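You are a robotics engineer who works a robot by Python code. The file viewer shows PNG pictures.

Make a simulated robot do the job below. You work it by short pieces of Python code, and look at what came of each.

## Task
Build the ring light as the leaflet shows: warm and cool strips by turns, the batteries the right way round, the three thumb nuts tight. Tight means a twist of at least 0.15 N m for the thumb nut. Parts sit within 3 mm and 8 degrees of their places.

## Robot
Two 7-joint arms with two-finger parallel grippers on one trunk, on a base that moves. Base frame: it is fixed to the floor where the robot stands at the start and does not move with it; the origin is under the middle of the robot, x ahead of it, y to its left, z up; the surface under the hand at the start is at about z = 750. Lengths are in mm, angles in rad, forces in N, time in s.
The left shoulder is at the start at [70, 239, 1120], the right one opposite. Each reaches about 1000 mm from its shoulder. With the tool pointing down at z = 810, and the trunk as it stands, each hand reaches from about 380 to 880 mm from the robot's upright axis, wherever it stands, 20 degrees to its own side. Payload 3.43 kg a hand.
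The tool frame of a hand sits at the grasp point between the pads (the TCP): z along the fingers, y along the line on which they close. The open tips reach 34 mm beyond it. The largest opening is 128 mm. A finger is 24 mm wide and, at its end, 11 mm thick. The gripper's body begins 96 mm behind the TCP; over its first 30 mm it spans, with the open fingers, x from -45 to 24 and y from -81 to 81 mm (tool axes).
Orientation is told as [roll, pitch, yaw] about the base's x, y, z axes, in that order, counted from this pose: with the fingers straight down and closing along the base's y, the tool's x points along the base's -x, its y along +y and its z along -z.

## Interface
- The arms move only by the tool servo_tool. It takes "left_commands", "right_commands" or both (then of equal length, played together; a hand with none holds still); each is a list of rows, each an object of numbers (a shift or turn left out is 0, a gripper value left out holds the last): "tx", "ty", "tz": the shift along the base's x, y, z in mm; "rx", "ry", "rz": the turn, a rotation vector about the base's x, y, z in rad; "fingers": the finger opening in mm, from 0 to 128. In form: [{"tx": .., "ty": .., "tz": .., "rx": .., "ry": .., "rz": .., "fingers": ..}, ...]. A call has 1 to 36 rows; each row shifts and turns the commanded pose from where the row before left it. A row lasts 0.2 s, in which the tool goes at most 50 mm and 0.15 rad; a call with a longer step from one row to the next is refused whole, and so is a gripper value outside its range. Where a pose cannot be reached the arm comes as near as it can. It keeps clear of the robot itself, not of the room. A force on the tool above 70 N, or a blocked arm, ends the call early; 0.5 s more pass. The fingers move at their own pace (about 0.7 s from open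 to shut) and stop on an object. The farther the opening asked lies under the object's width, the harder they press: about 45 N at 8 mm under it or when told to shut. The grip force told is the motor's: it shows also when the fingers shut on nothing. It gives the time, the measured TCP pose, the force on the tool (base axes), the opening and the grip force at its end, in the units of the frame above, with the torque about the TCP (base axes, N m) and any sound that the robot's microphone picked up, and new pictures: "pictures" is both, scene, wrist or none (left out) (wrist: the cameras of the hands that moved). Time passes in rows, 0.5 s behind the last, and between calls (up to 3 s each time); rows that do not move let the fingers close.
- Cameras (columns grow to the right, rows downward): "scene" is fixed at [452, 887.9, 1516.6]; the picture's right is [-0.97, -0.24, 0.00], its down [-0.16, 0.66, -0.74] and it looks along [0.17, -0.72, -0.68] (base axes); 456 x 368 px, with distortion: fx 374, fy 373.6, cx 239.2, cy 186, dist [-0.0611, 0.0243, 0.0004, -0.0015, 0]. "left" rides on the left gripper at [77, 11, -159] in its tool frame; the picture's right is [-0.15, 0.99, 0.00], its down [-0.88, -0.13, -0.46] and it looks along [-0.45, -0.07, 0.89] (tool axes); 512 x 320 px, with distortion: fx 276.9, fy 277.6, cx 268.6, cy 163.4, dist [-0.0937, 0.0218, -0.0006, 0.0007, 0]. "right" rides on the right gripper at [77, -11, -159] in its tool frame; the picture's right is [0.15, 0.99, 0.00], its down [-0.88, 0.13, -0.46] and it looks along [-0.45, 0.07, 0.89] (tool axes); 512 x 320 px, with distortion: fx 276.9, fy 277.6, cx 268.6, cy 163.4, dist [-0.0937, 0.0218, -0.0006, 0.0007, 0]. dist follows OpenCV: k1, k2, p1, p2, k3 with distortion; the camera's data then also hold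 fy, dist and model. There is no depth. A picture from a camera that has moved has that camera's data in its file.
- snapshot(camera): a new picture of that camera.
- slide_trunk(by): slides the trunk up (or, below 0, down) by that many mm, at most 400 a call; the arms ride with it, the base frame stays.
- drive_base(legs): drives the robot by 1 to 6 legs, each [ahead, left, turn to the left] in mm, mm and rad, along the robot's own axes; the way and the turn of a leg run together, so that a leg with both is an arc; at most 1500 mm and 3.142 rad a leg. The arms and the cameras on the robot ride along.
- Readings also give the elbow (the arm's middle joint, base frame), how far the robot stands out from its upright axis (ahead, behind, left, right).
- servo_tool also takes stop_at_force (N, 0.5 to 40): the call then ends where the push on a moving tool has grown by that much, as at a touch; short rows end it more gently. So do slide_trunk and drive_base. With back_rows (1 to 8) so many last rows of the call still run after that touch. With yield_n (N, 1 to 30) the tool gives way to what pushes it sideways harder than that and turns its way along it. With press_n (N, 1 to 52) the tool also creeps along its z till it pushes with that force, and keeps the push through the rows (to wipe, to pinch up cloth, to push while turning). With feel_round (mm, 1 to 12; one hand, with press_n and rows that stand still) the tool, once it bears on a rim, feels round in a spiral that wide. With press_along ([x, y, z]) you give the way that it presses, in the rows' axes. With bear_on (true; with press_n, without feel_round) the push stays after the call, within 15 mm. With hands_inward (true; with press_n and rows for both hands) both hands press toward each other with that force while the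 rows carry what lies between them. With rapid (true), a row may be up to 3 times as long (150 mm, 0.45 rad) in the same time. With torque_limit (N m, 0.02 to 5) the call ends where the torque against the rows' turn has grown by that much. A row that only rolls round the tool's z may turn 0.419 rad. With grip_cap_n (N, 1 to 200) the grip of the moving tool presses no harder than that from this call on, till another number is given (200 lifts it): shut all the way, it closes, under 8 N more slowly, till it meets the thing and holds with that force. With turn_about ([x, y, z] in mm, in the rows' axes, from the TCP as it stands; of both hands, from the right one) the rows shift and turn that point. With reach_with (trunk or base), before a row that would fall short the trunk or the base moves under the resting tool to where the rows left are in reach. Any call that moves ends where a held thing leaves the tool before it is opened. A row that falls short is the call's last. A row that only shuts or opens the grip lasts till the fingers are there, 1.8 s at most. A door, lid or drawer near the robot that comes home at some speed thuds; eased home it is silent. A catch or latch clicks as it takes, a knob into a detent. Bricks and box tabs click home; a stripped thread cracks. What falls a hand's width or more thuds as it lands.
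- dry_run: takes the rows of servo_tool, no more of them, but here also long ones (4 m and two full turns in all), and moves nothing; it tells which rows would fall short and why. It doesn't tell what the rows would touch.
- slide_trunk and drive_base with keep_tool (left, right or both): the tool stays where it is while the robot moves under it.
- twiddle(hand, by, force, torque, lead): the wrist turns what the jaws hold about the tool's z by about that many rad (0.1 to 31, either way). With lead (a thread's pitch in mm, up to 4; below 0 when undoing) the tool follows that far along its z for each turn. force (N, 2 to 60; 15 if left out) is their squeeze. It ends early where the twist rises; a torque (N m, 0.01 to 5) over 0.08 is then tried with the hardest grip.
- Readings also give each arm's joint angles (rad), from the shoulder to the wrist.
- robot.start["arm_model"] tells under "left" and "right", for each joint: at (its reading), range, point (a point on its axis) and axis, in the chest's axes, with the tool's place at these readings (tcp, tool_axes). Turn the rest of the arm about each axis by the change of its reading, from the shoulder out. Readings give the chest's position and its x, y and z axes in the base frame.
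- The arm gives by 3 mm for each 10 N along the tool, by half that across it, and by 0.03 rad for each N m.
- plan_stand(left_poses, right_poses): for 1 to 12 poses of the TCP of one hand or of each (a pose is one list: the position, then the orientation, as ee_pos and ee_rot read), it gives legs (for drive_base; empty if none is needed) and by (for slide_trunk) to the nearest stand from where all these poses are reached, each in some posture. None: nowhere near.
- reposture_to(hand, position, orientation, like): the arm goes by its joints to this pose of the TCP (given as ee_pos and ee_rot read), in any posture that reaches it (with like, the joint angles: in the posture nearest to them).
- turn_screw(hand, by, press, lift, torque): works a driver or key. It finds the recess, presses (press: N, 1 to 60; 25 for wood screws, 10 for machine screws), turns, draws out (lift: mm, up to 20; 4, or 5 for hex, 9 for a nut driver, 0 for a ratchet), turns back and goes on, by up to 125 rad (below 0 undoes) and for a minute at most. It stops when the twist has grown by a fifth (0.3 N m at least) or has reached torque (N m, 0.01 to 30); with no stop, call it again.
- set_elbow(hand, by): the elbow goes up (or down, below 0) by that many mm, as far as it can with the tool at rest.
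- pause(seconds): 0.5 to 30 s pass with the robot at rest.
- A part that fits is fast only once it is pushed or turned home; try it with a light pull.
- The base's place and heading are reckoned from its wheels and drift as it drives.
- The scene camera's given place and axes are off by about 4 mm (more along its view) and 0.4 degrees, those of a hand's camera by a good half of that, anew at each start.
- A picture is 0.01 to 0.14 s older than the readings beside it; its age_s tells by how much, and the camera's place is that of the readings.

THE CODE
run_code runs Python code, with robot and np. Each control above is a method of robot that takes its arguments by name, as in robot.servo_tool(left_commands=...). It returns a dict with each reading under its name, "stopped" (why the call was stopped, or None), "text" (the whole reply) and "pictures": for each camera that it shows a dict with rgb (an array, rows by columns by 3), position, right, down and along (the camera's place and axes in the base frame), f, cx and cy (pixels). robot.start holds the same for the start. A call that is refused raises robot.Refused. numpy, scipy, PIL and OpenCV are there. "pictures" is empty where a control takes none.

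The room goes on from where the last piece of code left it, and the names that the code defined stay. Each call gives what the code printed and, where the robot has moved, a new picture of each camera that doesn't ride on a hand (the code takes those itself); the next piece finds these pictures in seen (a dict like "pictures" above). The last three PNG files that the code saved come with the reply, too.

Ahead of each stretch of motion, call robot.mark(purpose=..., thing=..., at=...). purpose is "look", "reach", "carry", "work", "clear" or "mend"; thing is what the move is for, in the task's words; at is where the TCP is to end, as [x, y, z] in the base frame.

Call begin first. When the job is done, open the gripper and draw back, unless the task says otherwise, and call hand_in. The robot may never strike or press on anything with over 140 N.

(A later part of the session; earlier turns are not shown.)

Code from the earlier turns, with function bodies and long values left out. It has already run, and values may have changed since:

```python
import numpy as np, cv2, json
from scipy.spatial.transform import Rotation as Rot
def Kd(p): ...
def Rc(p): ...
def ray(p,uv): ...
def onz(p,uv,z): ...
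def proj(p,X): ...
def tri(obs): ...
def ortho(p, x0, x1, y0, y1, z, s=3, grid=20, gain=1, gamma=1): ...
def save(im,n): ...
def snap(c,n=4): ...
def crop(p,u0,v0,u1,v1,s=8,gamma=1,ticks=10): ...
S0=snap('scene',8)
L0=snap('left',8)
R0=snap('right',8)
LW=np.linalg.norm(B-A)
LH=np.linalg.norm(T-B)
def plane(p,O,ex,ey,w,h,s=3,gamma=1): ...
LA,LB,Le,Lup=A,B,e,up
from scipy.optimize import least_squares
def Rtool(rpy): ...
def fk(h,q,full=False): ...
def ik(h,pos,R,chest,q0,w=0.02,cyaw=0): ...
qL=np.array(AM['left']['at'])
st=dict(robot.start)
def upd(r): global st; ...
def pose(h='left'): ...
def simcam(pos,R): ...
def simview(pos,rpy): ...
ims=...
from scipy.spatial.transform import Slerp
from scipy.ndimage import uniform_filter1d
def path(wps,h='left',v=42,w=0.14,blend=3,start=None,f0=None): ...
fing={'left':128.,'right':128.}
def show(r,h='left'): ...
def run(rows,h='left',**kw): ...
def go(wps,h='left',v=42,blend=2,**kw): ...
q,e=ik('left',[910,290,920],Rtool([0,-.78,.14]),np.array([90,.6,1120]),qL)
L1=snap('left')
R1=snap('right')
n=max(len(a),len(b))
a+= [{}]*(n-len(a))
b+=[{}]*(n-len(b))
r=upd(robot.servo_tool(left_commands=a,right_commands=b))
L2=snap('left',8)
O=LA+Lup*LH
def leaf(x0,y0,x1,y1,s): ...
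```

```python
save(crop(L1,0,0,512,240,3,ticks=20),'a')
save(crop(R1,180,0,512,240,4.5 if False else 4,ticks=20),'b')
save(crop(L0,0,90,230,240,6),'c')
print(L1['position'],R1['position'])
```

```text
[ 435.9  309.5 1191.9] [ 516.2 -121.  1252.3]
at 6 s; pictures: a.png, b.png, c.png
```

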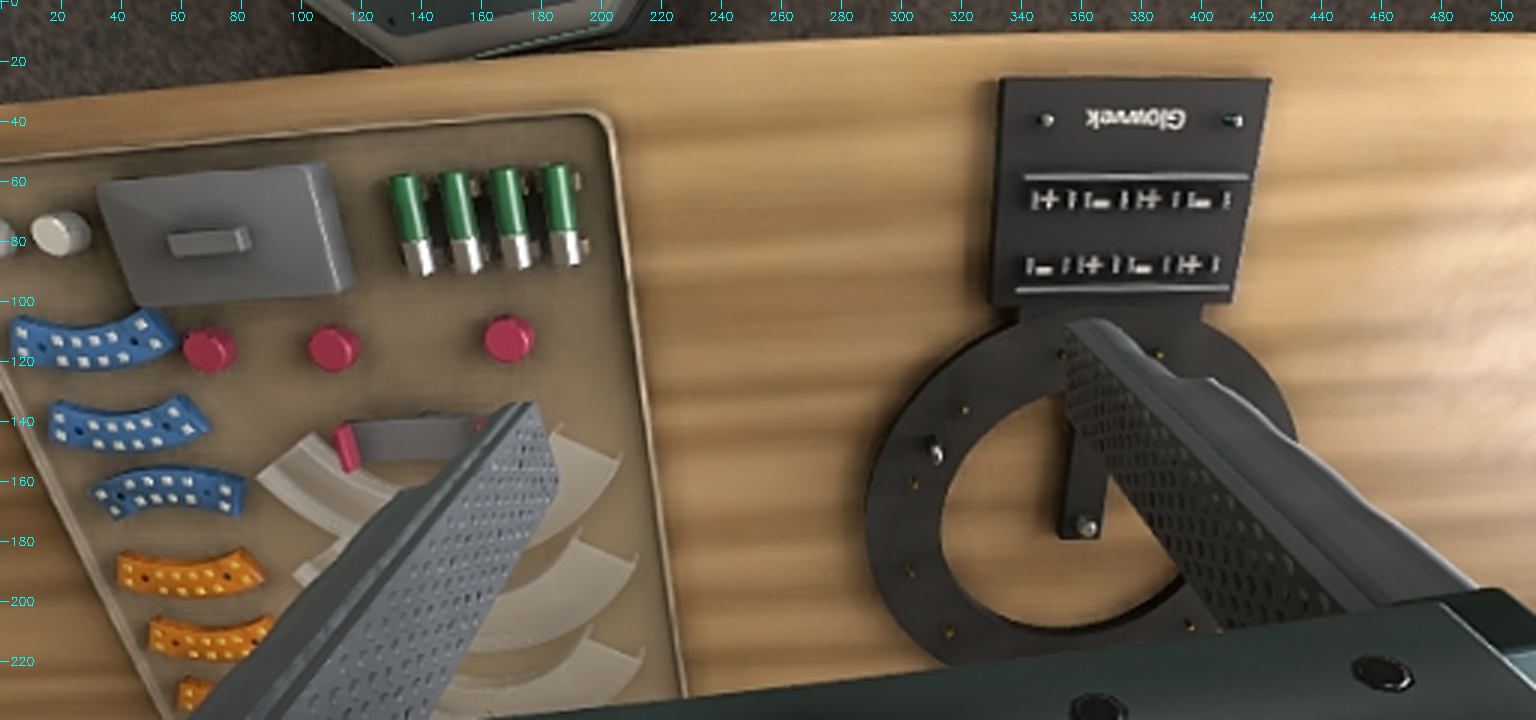

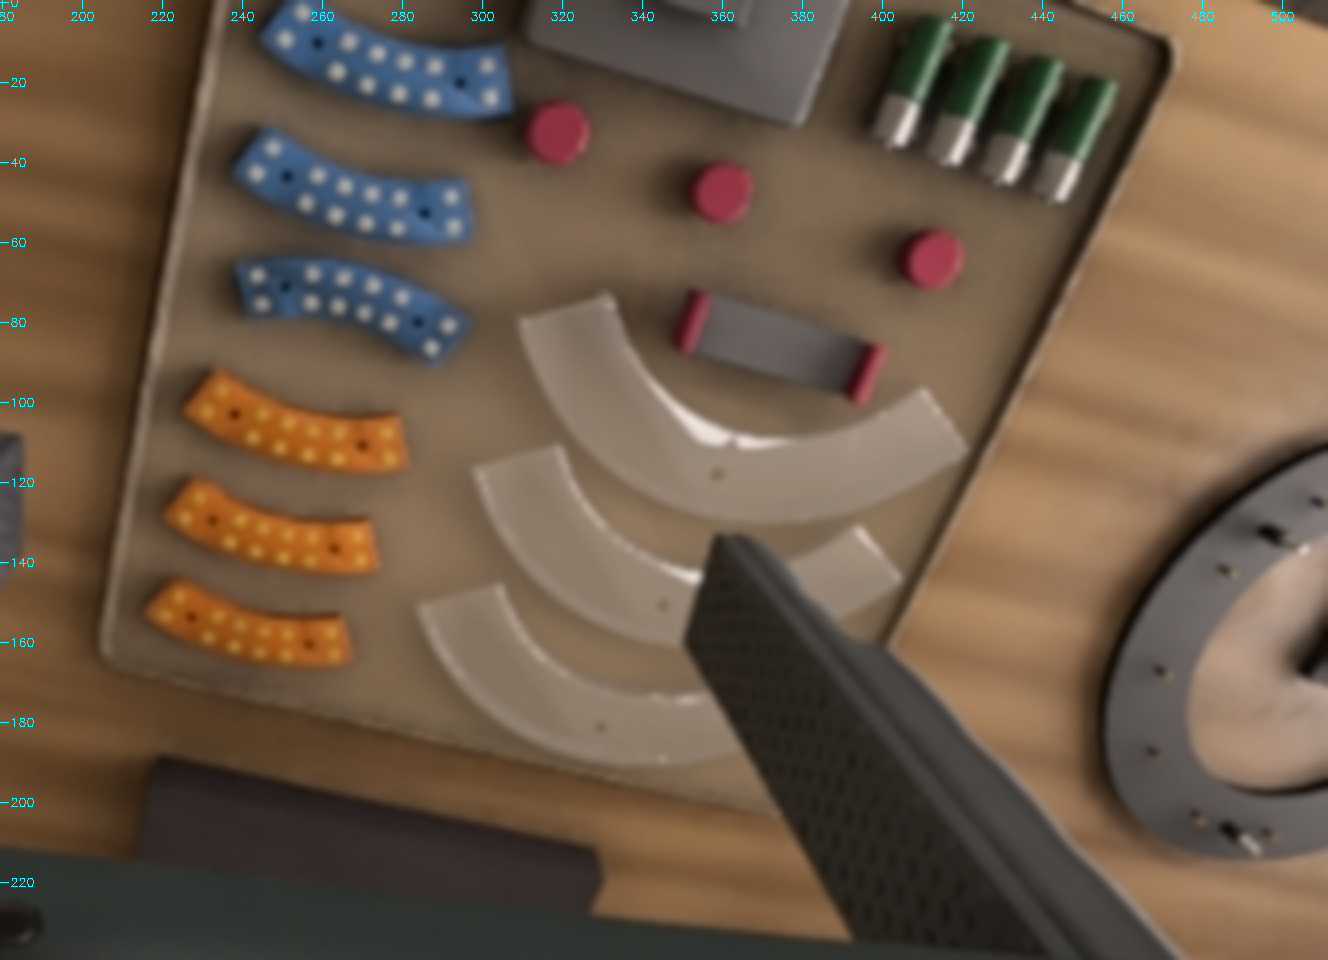

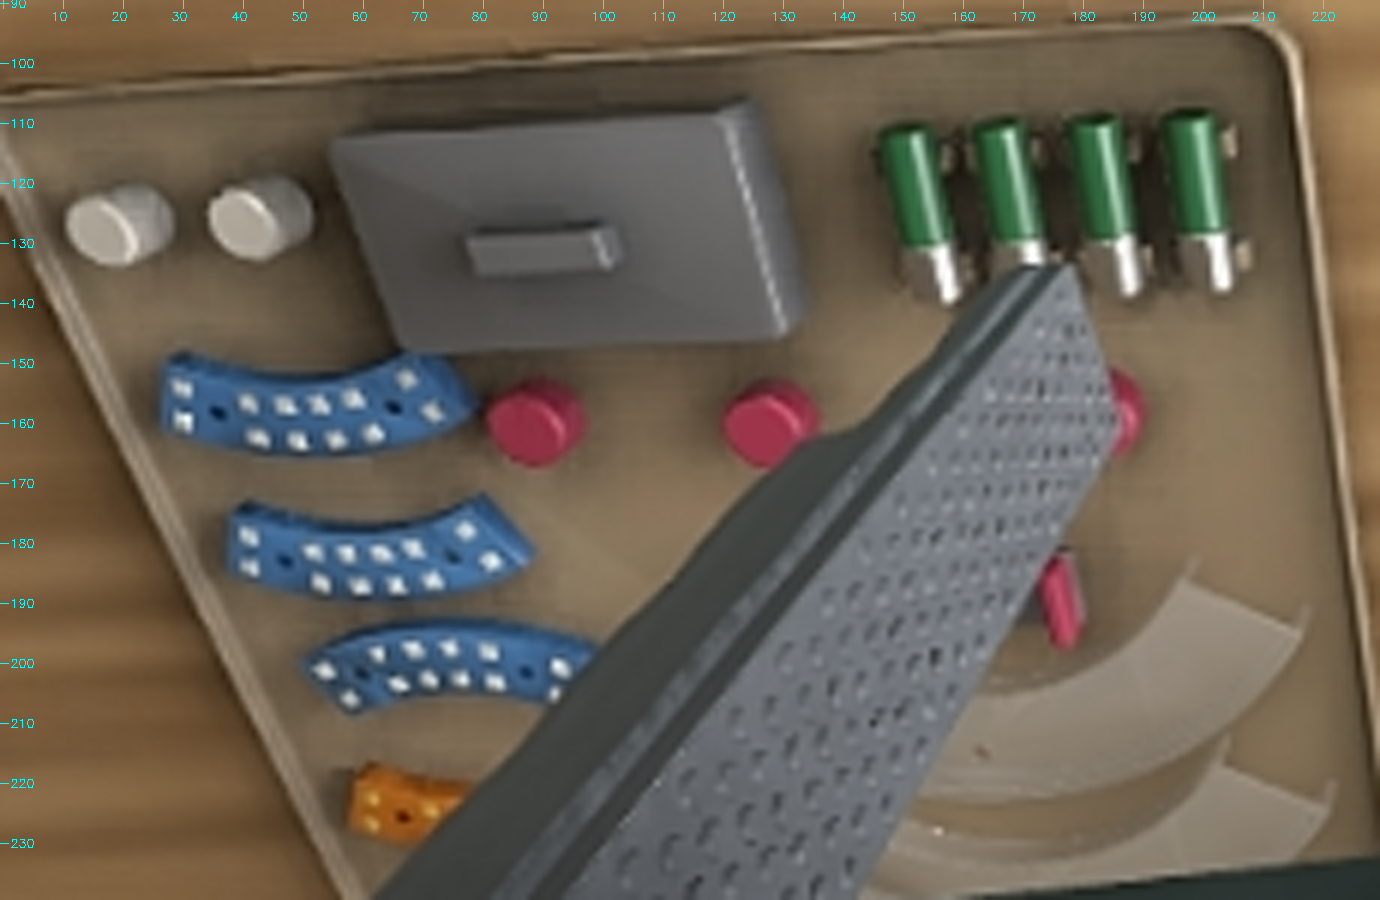

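```python
from scipy.ndimage import gaussian_filter, map_coordinates
def blob(p,uv,sign=-1,sig=1.0,rad=2.5,ch=None):
    im=np.asarray(p['rgb'],np.float32); g=im.mean(2) if ch is None else im@np.array(ch,np.float32)
    d=sign*(gaussian_filter(g,sig)-gaussian_filter(g,sig*2.2))
    a=np.arange(-rad,rad+.01,.1); U,V=np.meshgrid(uv[0]+a,uv[1]+a)
    val=map_coordinates(d,[V,U],order=3); i=np.unravel_index(np.argmax(val),val.shape)
    return np.array([U[i],V[i]])
def c2(x,y,u0,v0,s): return np.array([u0+x/s-.5,v0+y/s-.5])
pairs={'w1a':((145,578),(235,414)),'w1b':((226,577),(363,444)),'w2a':((175,642),(213,520)),'c3a':((122,497),(286,286)),'c3b':((206,493),(418,322)),'c2a':((80,429),(287,176)),'c2b':((167,424),(425,213)),'c1a':((42,347),(319,43)),'c1b':((135,341),(460,83))}
for k,(a,b) in pairs.items():
    ua=blob(L1,c2(*a,0,0,3));ub=blob(R1,c2(*b,180,0,4),sig=1.3)
    print(k,*tri([(L1,ua),(R1,ub)]))
for k,a,b in [('nut3',(205,352),(558,133)),('nut2',(331,350),(723,192)),('nut1',(508,340),(935,259)),('pin',(911,572),(1160,671)),('pin',(915,484),(1224,569)),('pin',(950,632),(1153,751)),('stud',(937,456),(1302,549))]:
    print(k,*tri([(L1,c2(*a,0,0,3)),(R1,c2(*b,180,0,4))]))
```

```text
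w1a [ 650.54318195 -156.96092049  768.02262987] [[-0.2, -0.4], [0.0, 0.4]]
w1b [656.68920465 -98.54873003 767.98496484] [[-0.2, -0.4], [0.0, 0.5]]
w2a [ 701.6067429  -162.14485577  768.49960922] [[-0.2, -0.4], [0.1, 0.5]]
c3a [ 592.20348606 -140.71313782  768.66246643] [[-0.2, -0.4], [0.0, 0.5]]
c3b [599.22122194 -83.23171677 767.2970805 ] [[-0.1, -0.3], [0.0, 0.3]]
c2a [ 548.65173464 -145.82187074  767.68930685] [[-0.2, -0.3], [0.0, 0.3]]
c2b [554.42427523 -87.85483337 767.34731928] [[-0.1, -0.2], [0.0, 0.2]]
c1a [ 497.51410837 -139.95087089  768.05204086] [[-0.1, -0.1], [0.0, 0.1]]
c1b [503.73671371 -82.06921492 767.42224865] [[-0.1, -0.2], [0.0, 0.3]]
nut3 [516.01998589 -40.34600135 769.96320551] [[-0.1, -0.2], [-0.0, 0.2]]
nut2 [527.17889598  32.30969288 768.53759107] [[-0.1, -0.2], [-0.0, 0.2]]
nut1 [537.78199358 131.44535227 767.06835187] [[-0.1, -0.3], [-0.0, 0.3]]
pin [712.91086381 330.3290846  764.93710699] [[-0.4, -1.0], [0.2, 0.9]]
pin [654.20054949 337.892651   763.93129437] [[-0.4, -1.1], [0.1, 1.0]]
pin [760.08423122 350.67486036 765.3750289 ] [[-0.5, -1.4], [0.3, 1.3]]
stud [629.84112414 350.12019832 786.69379155] [[0.0, 0.1], [-0.0, -0.1]]
at 6 s; pictures: none, as the robot has not moved
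```

```python
def RY(deg): return Rtool([0,0,np.radians(deg)])
robot.mark(purpose='reach',thing='warm strip 1',at=[657,-128,790])
go([([800,170,925],Rtool([0,-.45,.55]),90),([657,-128,885],RY(84),40)],blend=3)
L3=snap('left')
save(crop(L3,0,0,512,320,3,ticks=20),'a')
save(ortho(L3,420,860,-220,200,768,3,20),'b')
```

```text
t 9.1 stop None | pos [658.3, -127.9, 884.6] rot [-0.001, -0.006, 1.472] F [-0.4, 0.2, 0.0] M [-0.01, -0.02, -0.01] w 39.7 g 0.1
   >> left joints allow a turn about the tool's z of: [2.618, -3.316]
at 9 s; pictures: scene, a.png, b.png
```

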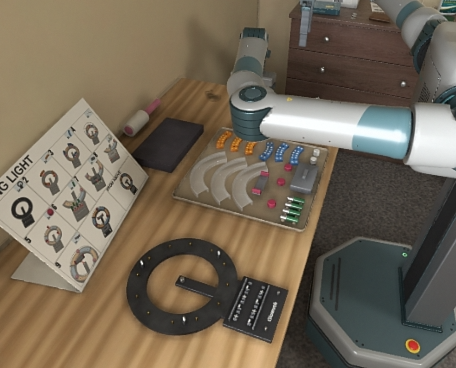

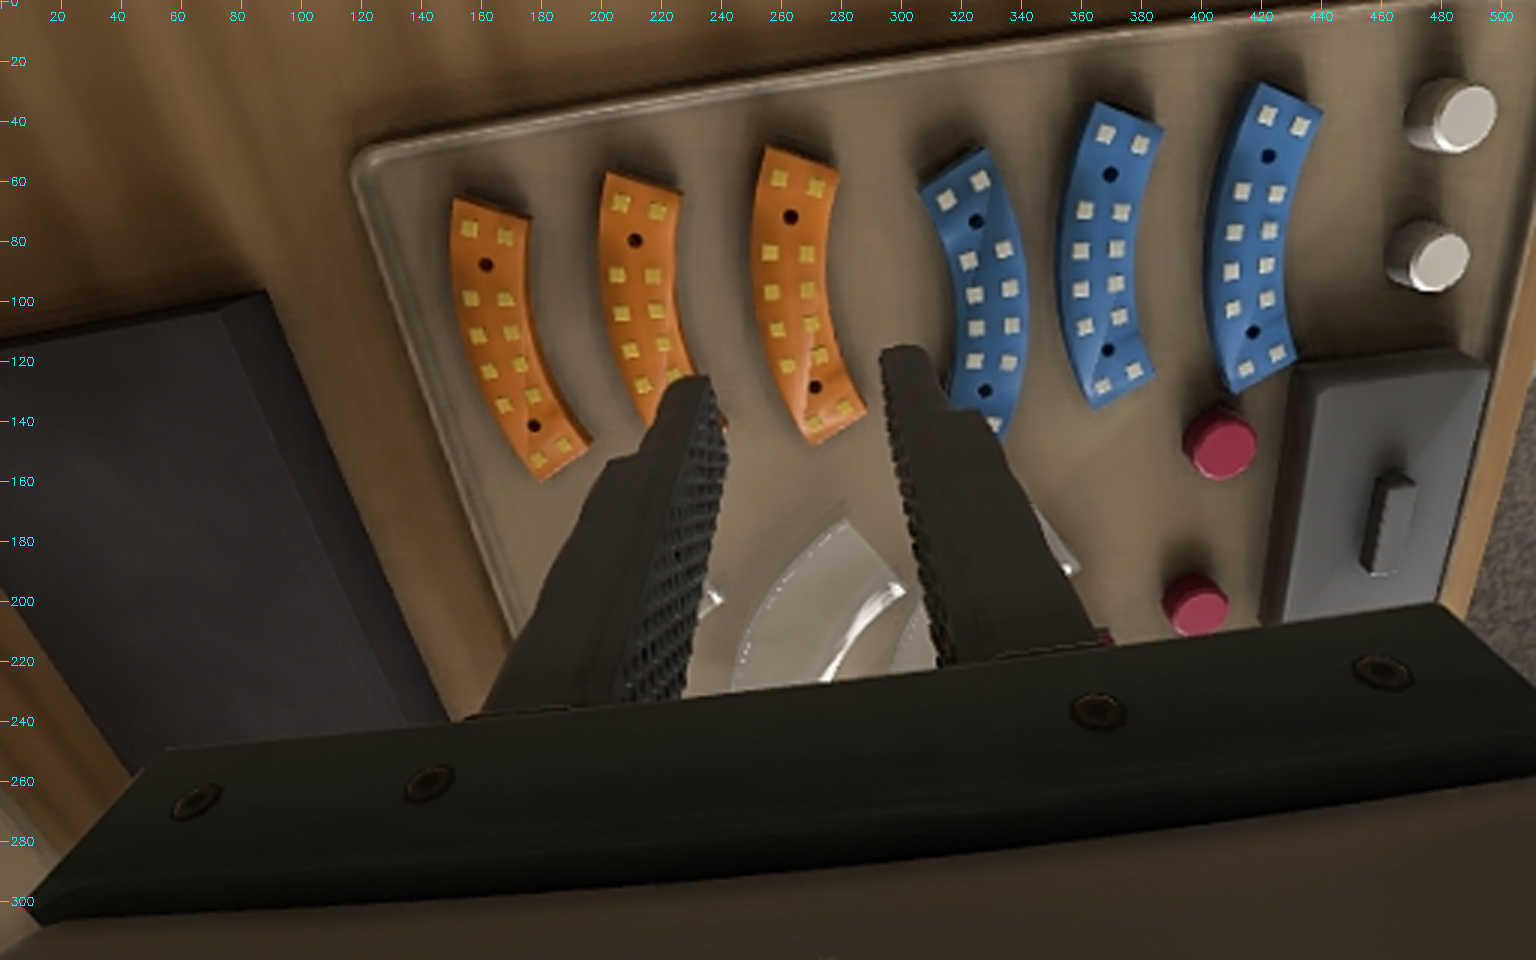

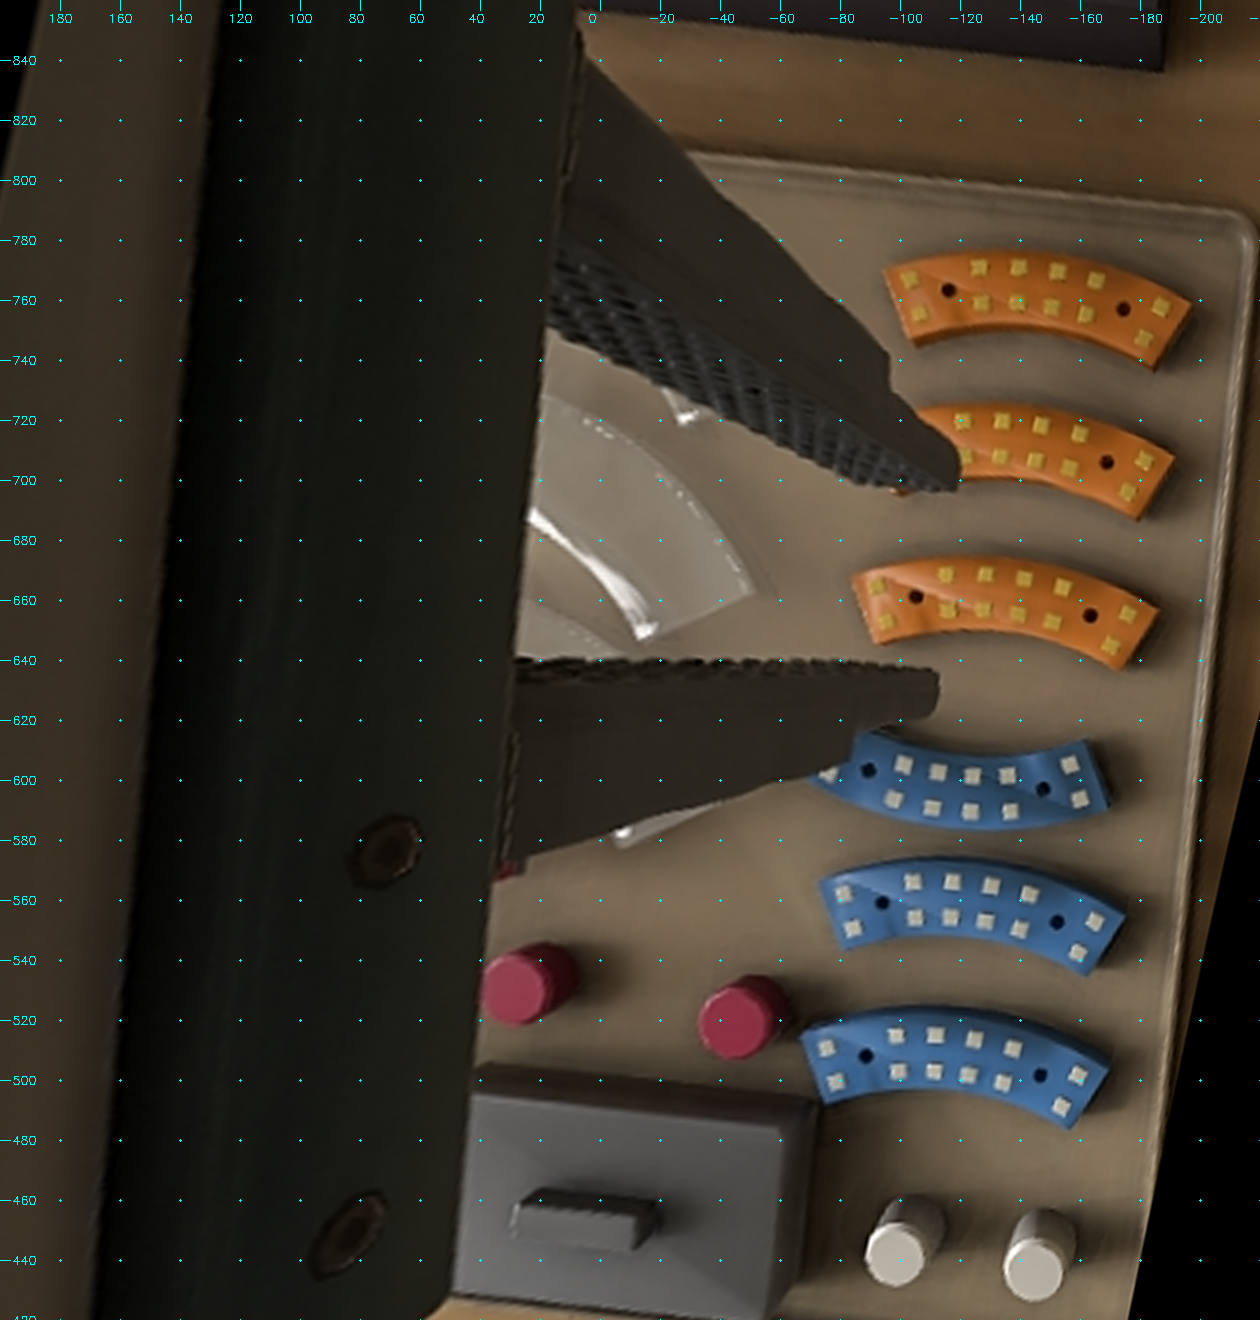

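```python
views={'L0':L0,'L1':L1,'L3':L3,'R0':R0,'R1':R1,'S0':S0}
obs=[]
def add(vn,name,uv,sg=.3): 
    global obs
    obs=[o for o in obs if not(o[0]==vn and o[1]==name)]; obs.append((vn,name,np.array(uv,float),sg))
for k,(a,b) in pairs.items():
    add('L1',k,blob(L1,c2(*a,0,0,3))); add('R1',k,blob(R1,c2(*b,180,0,4),sig=1.3))
for k,b in {'w2b':(334,548),'w3a':(192,617),'w3b':(309,644)}.items(): add('R1',k,blob(R1,c2(*b,180,0,4),sig=1.3))
for k,a in {'w3a':(486,265),'w3b':(534,426),'w2a':(635,241),'w1a':(791,217),'w1b':(815,387),'c3a':(976,221),'c3b':(985,391),'c2a':(1110,175),'c2b':(1108,350),'c1a':(1268,157),'c1b':(1253,332)}.items(): add('L3',k,blob(L3,c2(*a,0,0,3),sig=1.8),.2)
for k,a in {'c1a':(218,412),'c1b':(394,407),'c2a':(286,561),'c2b':(452,555),'c3a':(361,672),'c3b':(527,672),'w1a':(403,817)}.items(): add('L0',k,blob(L0,c2(*a,0,90,6)))
for k,a in {'c1a':(757,190),'c1b':(857,216),'c2a':(737,279),'c2b':(833,302),'c3a':(737,352),'c3b':(829,374),'w1a':(702,436),'w1b':(791,456),'w2a':(686,505),'w2b':(772,524),'w3a':(672,569),'w3b':(756,586)}.items(): add('R0',k,blob(R0,c2(*a,0,0,3),sig=1.3))
# ring pins (index by angle from the ring's top, counter-clockwise seen from above)
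GOLD=[1,0.3,-1.0]
for k,a in {'p-75':(911,572),'p-105':(915,484),'p-45':(950,632),'p-135':(965,409),'p-165':(1063,355),'p165':(1160,354),'p45':(1190,625)}.items(): add('L1',k,blob(L1,c2(*a,0,0,3),1,ch=GOLD),.6)
for k,a in {'p-105':(924,606),'p-135':(970,541),'p-165':(1062,494)}.items(): add('L0',k,blob(L0,c2(*a,0,0,3),1,ch=GOLD),.6)
for k,a in {'p-75':(1160,671),'p-105':(1224,569),'p-45':(1153,751)}.items(): add('R1',k,blob(R1,c2(*a,180,0,4),1,1.3,ch=GOLD),.8)
for k,a in {'p-15':(447,775),'p15':(414,824),'p45':(410,889),'p75':(444,938),'p105':(517,966),'p135':(590,957),'p165':(656,910),'p-165':(683,853),'p-135':(672,791),'p-105':(636,750),'p-75':(571,731),'p-45':(509,737)}.items(): add('S0',k,blob(S0,c2(*a,0,0,3),1,ch=GOLD),.6)
for vn,pt in {'L1':{'nut3':(205,352),'nut2':(331,350),'nut1':(508,340)},'L3':{'nut3':(1222,449),'nut2':(1197,610),'kn1':(1434,262),'kn2':(1464,117)},'R0':{'nut3':(927,250),'nut2':(1043,288),'nut1':(1192,331),'kn1':(854,97),'kn2':(771,75)},'L0':{'kn1':(122,382),'kn2':(52,385),'nut3':(265,484),'nut2':(382,484)}}.items():
    for k,a in pt.items(): add(vn,k,c2(*a,0,0,3),.6)
def adj(p,d):
    q=dict(p); R=Rc(p); q['position']=np.array(p['position'])+R@d[:3]; R2=R@Rot.from_rotvec(d[3:6]).as_matrix(); q['right'],q['down'],q['along']=R2.T; return q
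def basemove(p,b):
    q=dict(p); Rz=Rot.from_euler('z',b[2]).as_matrix(); q['position']=Rz@p['position']+[b[0],b[1],0]
    for k in('right','down','along'): q[k]=Rz@p[k]
    return q
def tooljit(p,j):
    # small pose error of the tool about a point near the wrist
    q=dict(p); Rj=Rot.from_rotvec(j[3:]).as_matrix(); q['position']=p['position']+j[:3]
    for k in('right','down','along'): q[k]=Rj@p[k]
    return q
PTS={};CAL={'L':np.zeros(6),'R':np.zeros(6),'S':np.zeros(6)};VC={}
def BA(extra=None,verbose=True,jp=.5,jr=.002):
    global PTS,CAL,VC
    vn=sorted({o[0] for o in obs}); cnt={}
    for o in obs: cnt[o[1]]=cnt.get(o[1],0)+1
    names=sorted(k for k in cnt if cnt[k]>1)
    X0=[PTS[k] if k in PTS else tri([(views[o[0]],o[2]) for o in obs if o[1]==k])[0] for k in names]
    byv={v:[o for o in obs if o[0]==v and o[1] in names] for v in vn}
    def unpack(x):
        cal={'L':x[:6],'R':x[6:12],'S':x[12:18]}; b=x[18:21]; J=x[21:21+6*len(vn)].reshape(-1,6); X=x[21+6*len(vn):].reshape(-1,3)
        cams={}
        for i,v in enumerate(vn):
            p=adj(views[v],cal[v[0]])
            if v[0]!='S': p=tooljit(p,J[i])
            if v in('L0','R0','S0'): p=basemove(p,b)
            cams[v]=p
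        return cal,b,J,dict(zip(names,X)),cams
    def f(x):
        cal,b,J,X,cams=unpack(x); r=[]
        for v in vn:
            if byv[v]: r.append(((proj(cams[v],np.array([X[o[1]] for o in byv[v]]))-np.array([o[2] for o in byv[v]]))/np.array([o[3] for o in byv[v]])[:,None]).ravel())
        s=np.array([2,2,2,.004,.004,.004])
        r+=[cal['L']/s,cal['R']/s,cal['S']/s/2,b/[3,3,.005],(J/np.array([jp]*3+[jr]*3)).ravel()]
        if extra: r.append(extra(cal,X))
        return np.concatenate(r)
    x0=np.r_[CAL['L'],CAL['R'],CAL['S'],np.zeros(3+6*len(vn)),np.ravel(X0)]
    s=least_squares(f,x0,x_scale='jac',loss='soft_l1',f_scale=2.,max_nfev=30)
    CAL,b,J,PTS,VC=unpack(s.x)
    sd=np.sqrt(np.diag(np.linalg.inv(s.jac.T@s.jac)))
    if verbose:
        print('cost',s.cost,'calL',CAL['L'].round(4),'sd',sd[:6].round(4),'\ncalR',CAL['R'].round(4),'\ncalS',CAL['S'].round(4),'base',b.round(4))
        for i,v in enumerate(vn): print(v,J[i].round(4),'rms',np.sqrt(np.mean([np.sum((proj(VC[v],PTS[o[1]])-o[2])**2) for o in byv[v]])).round(2))
        for i,k in enumerate(names): print(k,PTS[k].round(1),sd[21+6*len(vn)+3*i:][:3].round(1))
BA()
save(np.vstack([crop(L3,200,100,340,160,10,.6),crop(L0,110,120,250,170,10,.8),crop(L0,310,95,450,145,10,.8)]),'a')
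```

```text
cost 14.192169543724107 calL [ 1.1373e+00  4.4310e-01  2.6980e+00 -8.0000e-04 -1.1000e-03  3.0000e-04] sd [1.3631 1.6891 1.5995 0.0029 0.0021 0.0025] 
calR [-1.7577e+00  1.6944e+00 -1.1253e+00 -1.2000e-03 -1.9000e-03 -2.0000e-04] 
calS [ 6.642e-01 -5.700e-02 -6.172e-01  6.000e-04  8.000e-04 -8.000e-04] base [ 1.594e-01 -5.704e-01  4.000e-04]
L0 [ 5.740e-02 -1.039e-01 -1.061e-01 -8.000e-04 -1.000e-04  3.000e-04] rms 0.29
L1 [-0.0558  0.0889  0.0579  0.0006  0.0004 -0.001 ] rms 0.17
L3 [-5.990e-02  1.028e-01 -6.440e-02  4.000e-04 -1.000e-04  5.000e-04] rms 0.19
R0 [-0.0413  0.0841  0.0279  0.0008  0.0004 -0.0001] rms 0.26
R1 [ 1.118e-01 -1.778e-01  7.710e-02 -1.200e-03 -7.000e-04 -1.000e-04] rms 0.2
S0 [-0. -0.  0.  0.  0.  0.] rms 0.13
c1a [ 499.2 -143.7  762.1] [1.5 1.5 2.4]
c1b [505.6 -84.7 761.9] [1.4 1.4 2.4]
c2a [ 551.  -149.5  761.9] [1.4 1.5 2.4]
c2b [557.2 -90.4 761.9] [1.3 1.3 2.4]
c3a [ 595.7 -144.6  761.7] [1.3 1.4 2.4]
c3b [602.1 -85.9 762.2] [1.2 1.3 2.4]
kn1 [443.6 -97.7 766.4] [1.7 1.6 2.5]
kn2 [ 438.  -143.4  767.3] [1.8 1.7 2.5]
nut1 [540.5 130.7 761.7] [1.5 1.3 2.9]
nut2 [529.6  30.8 762.9] [1.4 1.3 2.5]
nut3 [518.4 -42.4 763.7] [1.4 1.4 2.5]
p-105 [656.3 338.3 767. ] [1.7 1.2 3.2]
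p-135 [614.9 369.6 765.9] [2.  1.3 3.8]
p-165 [592.2 424.4 767. ] [1.9 1.5 3.7]
p-45 [764.  350.9 765.8] [2.  1.4 3.4]
p-75 [715.4 330.7 766.8] [1.9 1.4 3.3]
p165 [598.5 476.4 766.1] [2.  1.7 3.6]
p45 [782.5 504.7 768.5] [2.4 1.8 3.6]
w1a [ 654.5 -160.9  762.3] [1.2 1.4 2.5]
w1b [ 660.7 -101.8  762.3] [1.2 1.3 2.5]
w2a [ 706.  -166.4  762.7] [1.2 1.4 2.6]
w2b [ 712.  -107.7  762.9] [3.  1.3 6.4]
w3a [ 756.8 -172.1  764.8] [1.6 1.4 3.5]
w3b [ 763.9 -113.1  762.8] [1.4 1.3 3.1]
at 9 s; pictures: a.png
```

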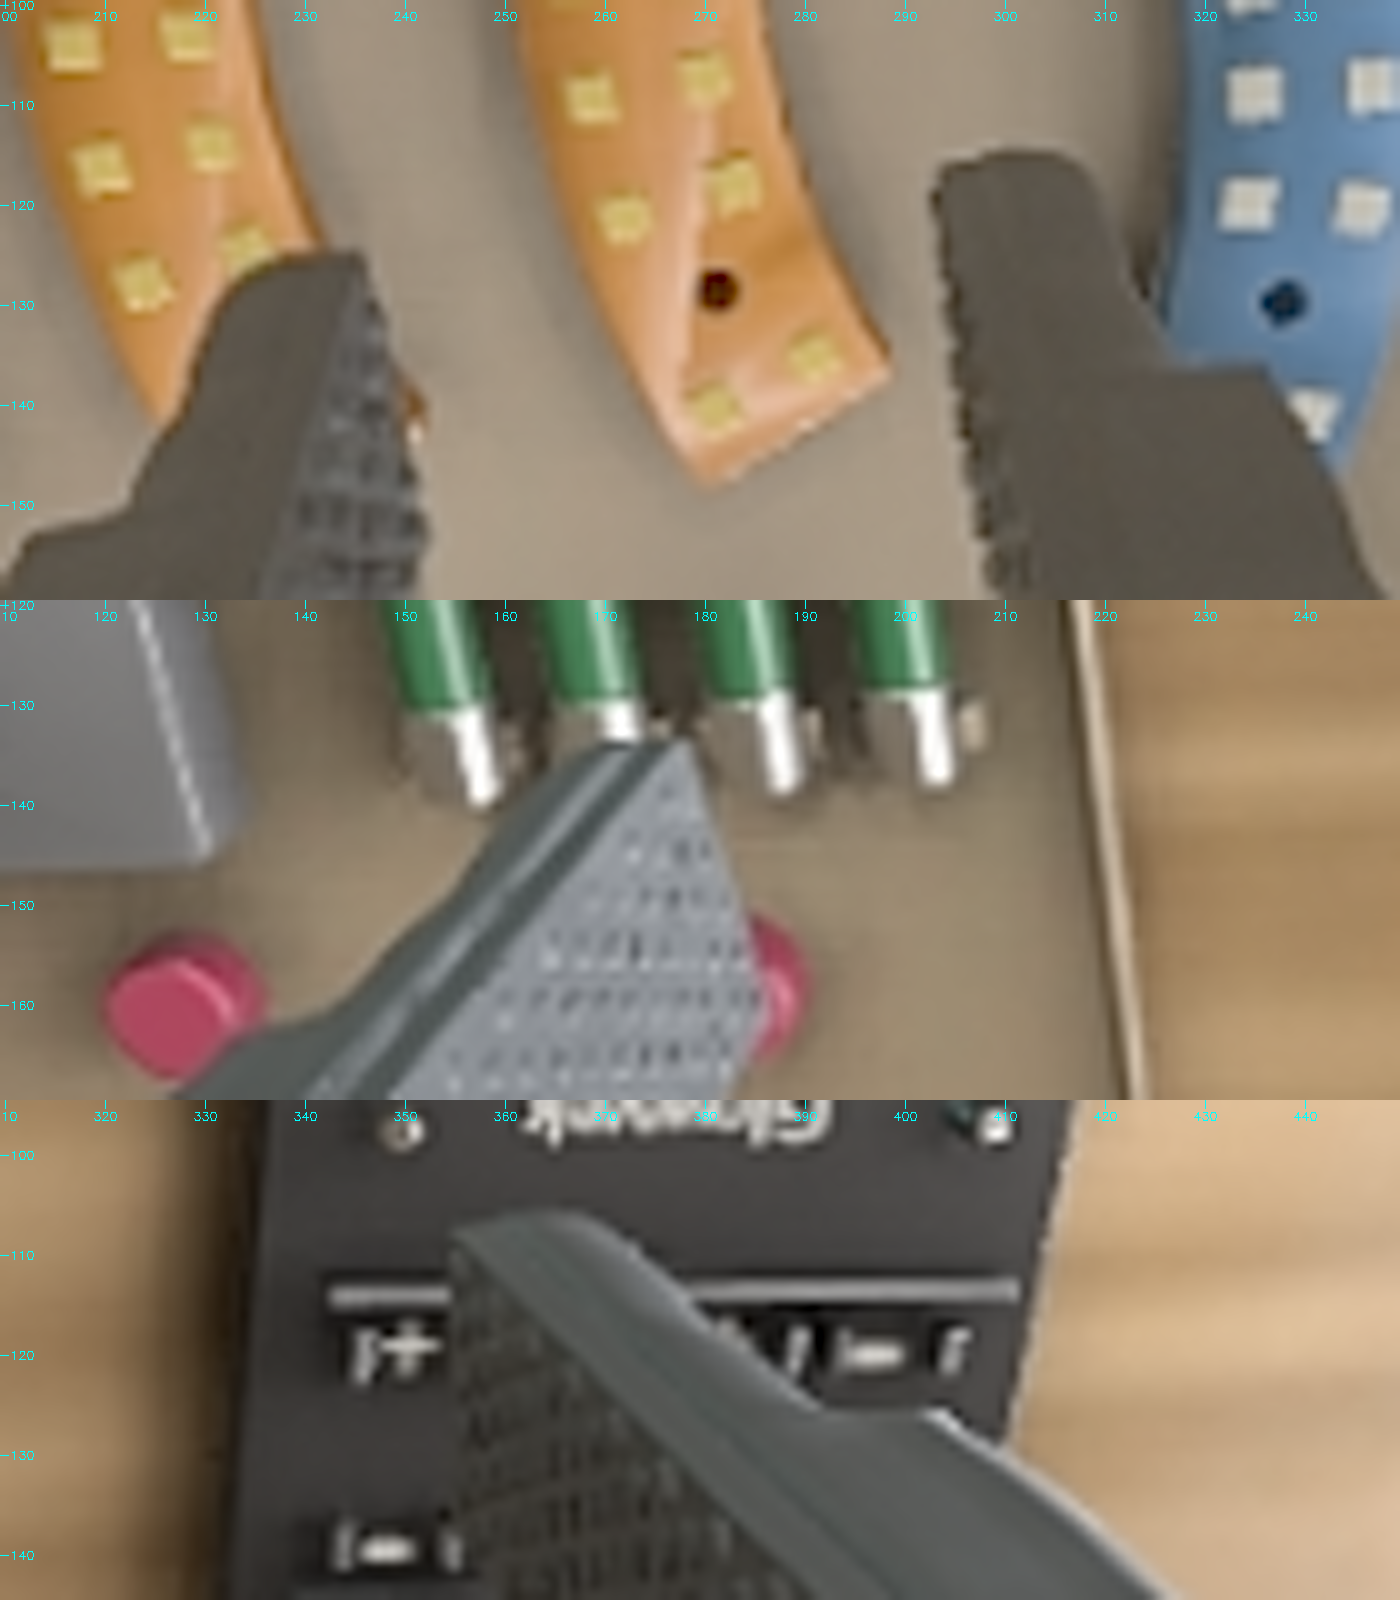

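```python
def toolcam(cal=None):
    # left camera in the tool frame, from the readings at L3
    p=dict(L3); p['position']=CT; p['right'],p['down'],p['along']=CR.T
    return adj(p,CAL['L'] if cal is None else cal)
p0,Rt0=pose(); CT=Rt0.T@(L3['position']-p0); CR=Rt0.T@Rc(L3); print(CT,CR)
tips=[((178.0,133.7),-64),((354.8,107.6),64),((235.4,124.8),-20),((293.0,116.0),20)]
for cal in (np.zeros(6),CAL['L']):
    tc=toolcam(cal)
    for uv,y in tips: print(uv,proj(tc,[12,y,34]).round(1),onz(tc,uv,34).round(1))
tc=toolcam(np.zeros(6))
print(onz(tc,(185.3,156),34),onz(tc,(242.5,153),34))
```

```text
[  76.45963595   11.36114515 -159.27306254] [[-1.47106451e-01 -8.82057304e-01 -4.47587538e-01]
 [ 9.89120632e-01 -1.31301698e-01 -6.63342951e-02]
 [-2.58354270e-04 -4.52476271e-01  8.91776405e-01]]
(178.0, 133.7) [182.1 135.8] [ 14.1 -66.6  34. ]
(354.8, 107.6) [353.8 111.3] [14.7 64.8 34. ]
(235.4, 124.8) [239.3 127.3] [ 14.3 -22.4  34. ]
(293.0, 116.0) [293.3 119.6] [14.7 20.  34. ]
(178.0, 133.7) [179.8 134.7] [ 13.  -65.1  34. ]
(354.8, 107.6) [353.7 109.7] [13.4 64.8 34. ]
(235.4, 124.8) [237.6 126. ] [ 13.2 -21.4  34. ]
(293.0, 116.0) [292.4 118.2] [13.5 20.6 34. ]
[ -4.62340893 -66.27042201  34.        ] [ -8.7450437  -21.55014852  34.        ]
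at 9 s; pictures: none, as the robot has not moved
```

```python
def extra(cal,X):
    tc=toolcam(cal['L']); r=[]
    for uv,y in tips:
        q=onz(tc,uv,34); r+=[(q[0]-12)/1.6,(q[1]-y-np.sign(y)*.8)/.6]
    return np.array(r)
BA(extra,False); print(CAL['L'].round(4),PTS['w1a'],PTS['w1b'])
def stripgrasp(a,b,flip=False):
    a=np.array(a);b=np.array(b); d=b-a; yaw=np.degrees(np.arctan2(d[1],d[0])); out=np.array([d[1],-d[0],0])/np.linalg.norm(d[:2])
    return (a+b)/2+out*3.6*(-1 if flip else 1),yaw
g,yw=stripgrasp(PTS['w1a'],PTS['w1b']); print(g,yw)
go([([g[0],g[1],806],RY(yw),40)],blend=2,v=35)
L4=snap('left'); views['L4']=L4
def cal(p): return adj(p,CAL['L'])
def autoadd(vn,names,sig=2,sign=-1,ch=None,rad=4,sg=.2):
    p=cal(views[vn])
    for k in names:
        u=proj(p,PTS[k]); b=blob(p,u,sign,sig,rad,ch); print(k,u.round(1),(b-u).round(1)); add(vn,k,b,sg)
save(crop(L4,0,0,512,320,3,ticks=20),'a')
```

```text
[ 1.5474e+00  1.2205e+00  3.3519e+00 -6.0000e-04 -1.4000e-03  1.1000e-03] [ 654.373465   -159.96294392  762.60334815] [ 660.6393156  -100.95996006  762.6259258 ]
[ 661.08626093 -130.8416181   762.61463697] 83.9381660779486
t 10.5 stop None | pos [658.8, -131.3, 806.6] rot [0.002, 0.004, 1.462] F [-0.9, -0.2, 0.6] M [0.03, 0.01, 0.01] w 39.7 g 0.1
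   >> left joints allow a turn about the tool's z of: [2.618, -3.491]
at 10 s; pictures: scene, a.png
```

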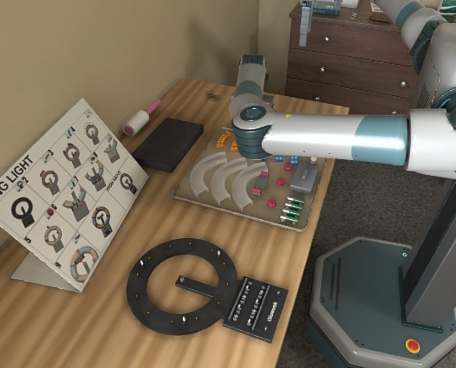

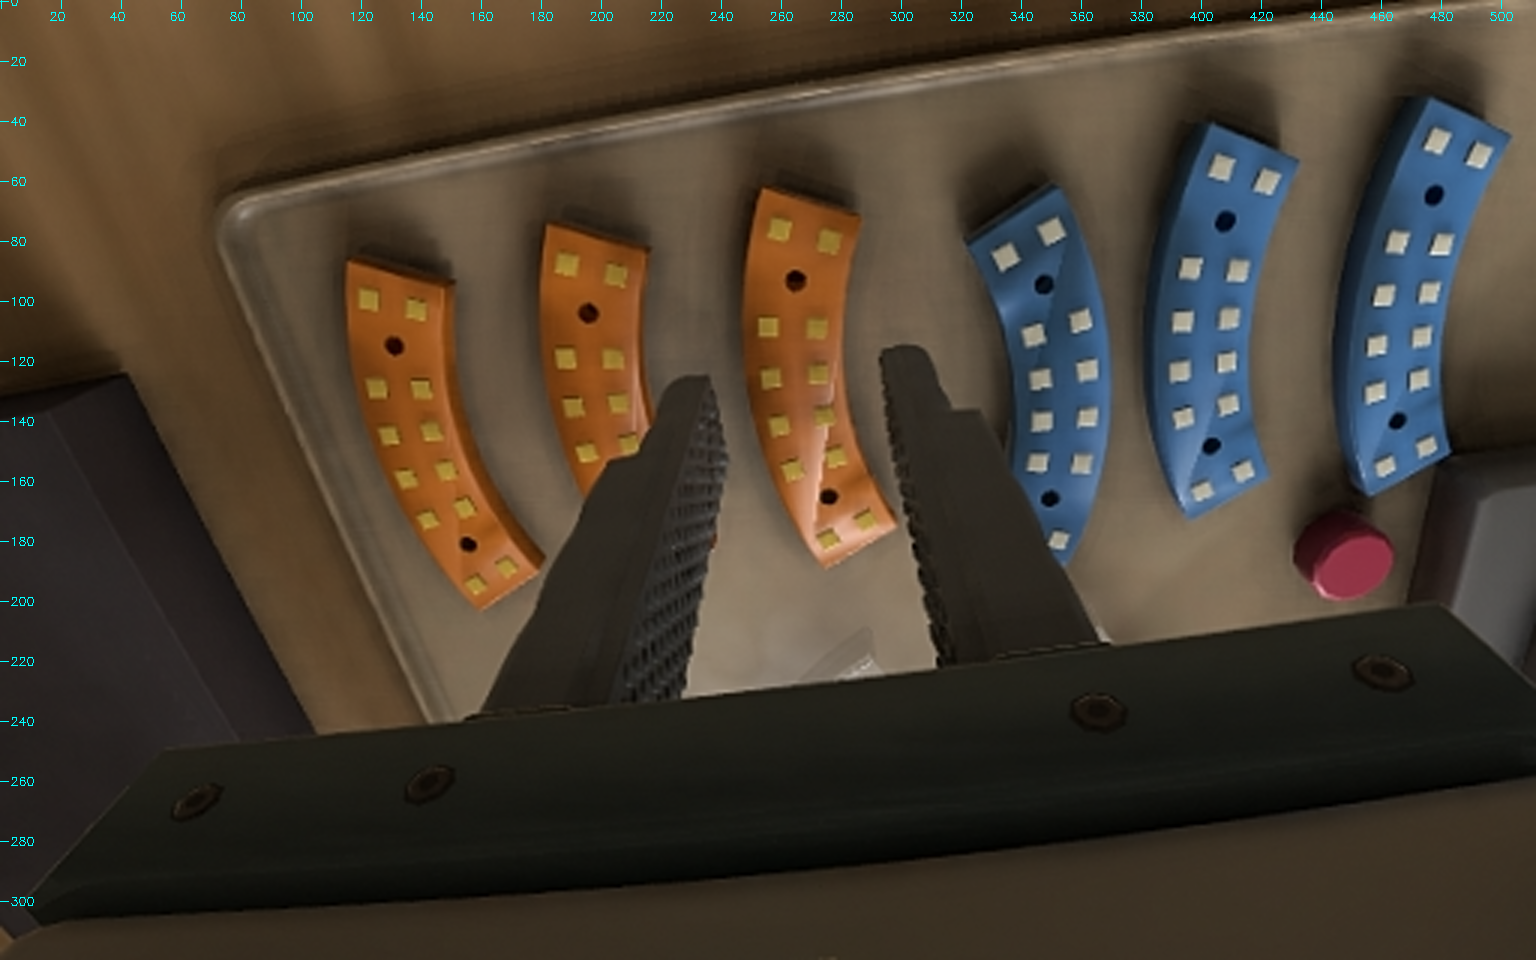

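```python
autoadd('L4',['w3a','w3b','w2a','w1a','w1b','c3a','c3b','c2a','c2b','c1a','c1b'],sig=2.2)
add('L4','nut3',c2(1350,562,0,0,3),.6)
BA(extra)
p0,Rt0=pose(); print(Rt0.T@(L4['position']-p0))
save(np.vstack([crop(L4,100,70,240,120,10,.7),crop(L4,372,20,512,80,10,.7)]),'a')
```

```text
w3a [129.5 115.3] [ 1.6 -0.5]
w3b [154.9 181.1] [ 0.9 -0.1]
w2a [194.4 103.9] [1.4 0. ]
w1a [263.3  92.8] [1.5 0. ]
w1b [275. 165.] [1.1 0.3]
c3a [346.4  94.1] [1.2 0.3]
c3b [348.5 165.3] [1.4 0.3]
c2a [406.2  72.9] [1.8 0.5]
c2b [402.1 147.7] [1.3 0.5]
c1a [476.1  64.3] [1.5 0.4]
c1b [464.1 139.4] [1.4 0.5]
cost 17.73258719461888 calL [ 1.5603e+00  1.3558e+00  3.3610e+00  1.0000e-04 -1.6000e-03  1.3000e-03] sd [0.5017 0.8645 0.9952 0.0027 0.0017 0.0022] 
calR [-1.2176e+00  1.6737e+00 -4.5800e-01 -7.0000e-04 -1.3000e-03  1.2000e-03] 
calS [ 0.4888 -0.1946 -0.1831  0.001   0.0011 -0.0005] base [ 2.326e-01 -3.938e-01  1.000e-04]
L0 [ 2.490e-02 -1.074e-01 -9.310e-02 -9.000e-04  1.000e-04  2.000e-04] rms 0.29
L1 [-0.1132  0.0737  0.0589  0.0006  0.0008 -0.0013] rms 0.17
L3 [-2.77e-01  1.44e-01  1.25e-02  1.00e-03  6.00e-04 -1.00e-04] rms 0.22
L4 [ 0.2909 -0.0461 -0.0522 -0.0006 -0.0009  0.0007] rms 0.12
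R0 [-0.011   0.0981  0.001   0.001   0.0003 -0.0001] rms 0.28
R1 [ 0.0941 -0.1611  0.0685 -0.0011 -0.0005 -0.0003] rms 0.21
S0 [ 0.  0.  0. -0.  0. -0.] rms 0.11
c1a [ 499.  -142.5  762.6] [0.7 0.9 1.2]
c1b [505.4 -83.6 762.5] [0.7 0.9 1.2]
c2a [ 550.6 -148.2  762.6] [0.7 0.9 1.2]
c2b [557.  -89.3 762.5] [0.6 0.8 1.2]
c3a [ 595.3 -143.5  762.1] [0.6 0.8 1.3]
c3b [601.7 -84.9 762.7] [0.6 0.8 1.2]
kn1 [443.6 -96.4 767.1] [0.9 1.1 1.5]
kn2 [ 437.9 -142.1  768. ] [1.  1.1 1.5]
nut1 [540.6 131.3 762.3] [1.1 1.  2.1]
nut2 [529.5  31.6 763.5] [0.8 0.9 1.4]
nut3 [518.2 -41.6 764.1] [0.8 0.9 1.3]
p-105 [656.2 338.1 767.8] [1.5 1.  2.4]
p-135 [615.  369.4 766.8] [1.8 1.  3.2]
p-165 [592.5 424.2 767.8] [1.7 1.2 3. ]
p-45 [763.8 350.6 766.5] [1.9 1.2 2.5]
p-75 [715.2 330.6 767.6] [1.7 1.2 2.5]
p165 [598.8 476.  766.8] [1.7 1.4 3. ]
p45 [782.7 504.1 768.8] [2.3 1.5 2.9]
w1a [ 653.8 -159.9  762.7] [0.6 0.8 1.3]
w1b [ 660.2 -100.8  762.8] [0.6 0.8 1.3]
w2a [ 705.2 -165.5  763. ] [0.7 0.8 1.5]
w2b [ 711.4 -106.8  763.2] [2.8 0.9 5.9]
w3a [ 756.6 -171.2  763.5] [1.1 0.8 2. ]
w3b [ 763.3 -112.4  763.1] [1.  0.9 1.8]
[  76.19609038   11.48006275 -159.17384826]
at 10 s; pictures: a.png
```

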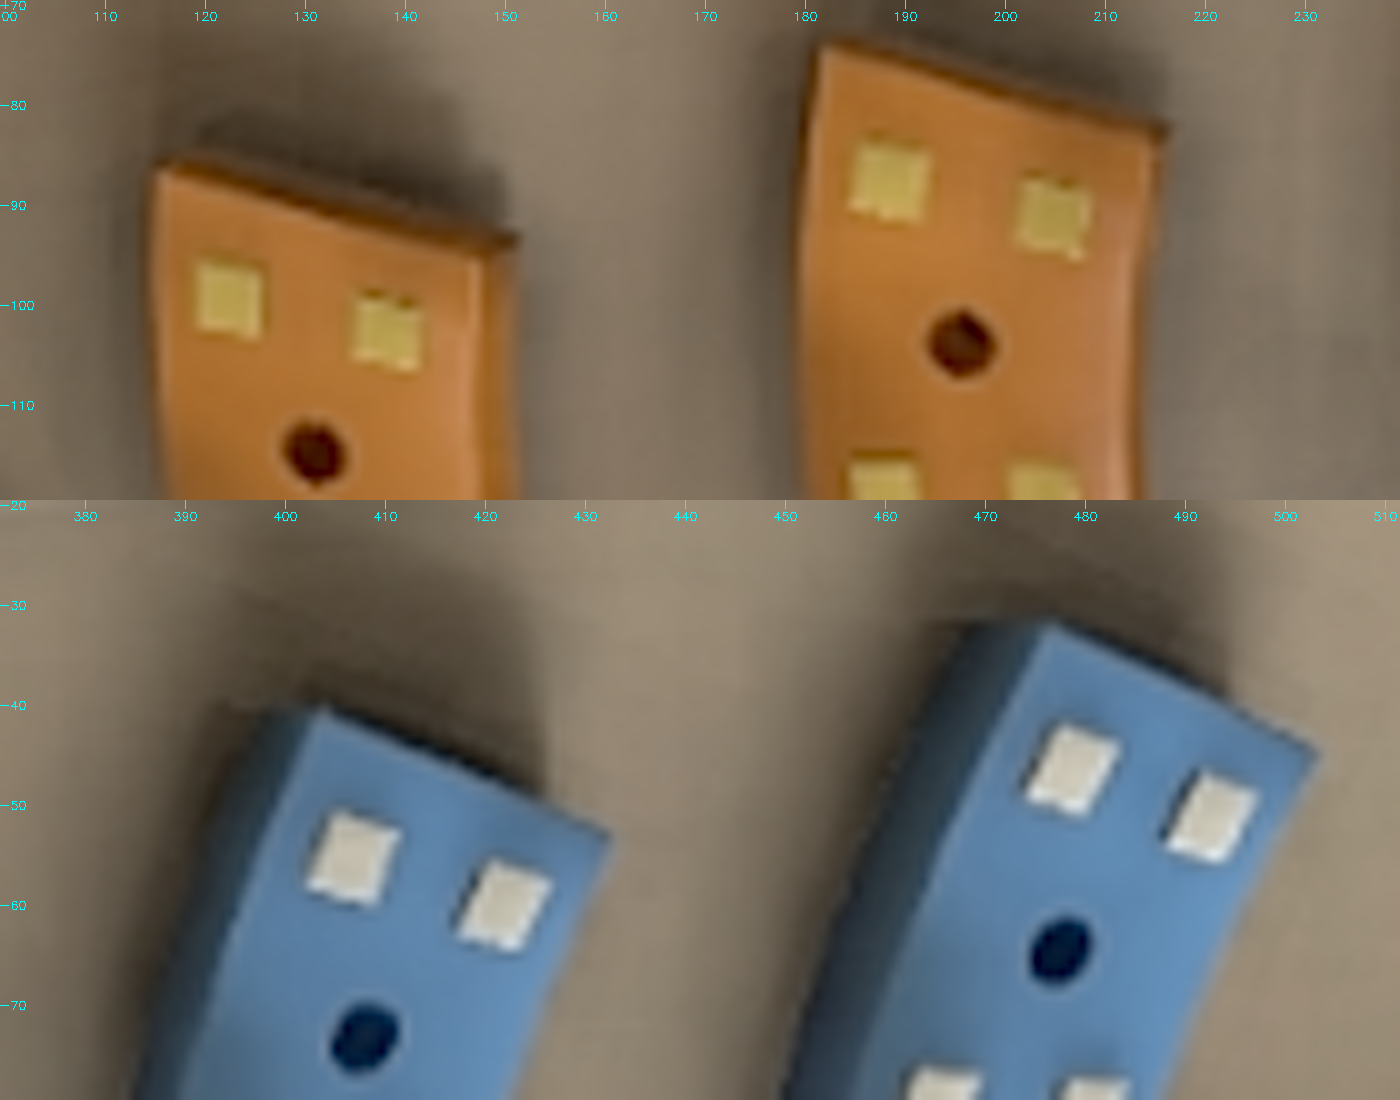

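```python
def yawnow(h='left'):
    return np.degrees(st[h+'_ee_rot'][2])
def close(f=0,cap=40,n=1,h='left'):
    return run([{'fingers':float(f)}]*n,h,grip_cap_n=cap)
pc=cal(L4); g,yw=stripgrasp(onz(pc,blob(L4,(264.8,92.8),sig=2.2),762.7),onz(pc,blob(L4,(276,165.3),sig=2.2),762.7)); print(g,yw)
go([([g[0],g[1],799],RY(yw),None),([g[0],g[1],788.6],None,None)],blend=1,v=10,stop_at_force=5)
r=close()
L5=snap('left'); views['L5']=L5
save(crop(L5,150,40,400,240,6),'a')
```

```text
[ 660.19326944 -130.49481129  762.7       ] 83.61901857071739
t 11.7 stop None | pos [661.8, -129.8, 790.2] rot [0.0, 0.006, 1.462] F [-0.5, 0.1, 0.2] M [0.01, -0.01, -0.01] w 39.7 g 0.1
   >> left joints allow a turn about the tool's z of: [2.618, -3.491]
t 12.6 stop None | pos [661.7, -129.6, 790.0] rot [0.002, 0.004, 1.462] F [0.7, 0.7, -0.2] M [-0.01, -0.04, -0.01] w 25.2 g 38.7
   >> left joints allow a turn about the tool's z of: [2.618, -3.491]
at 13 s; pictures: scene, a.png
```

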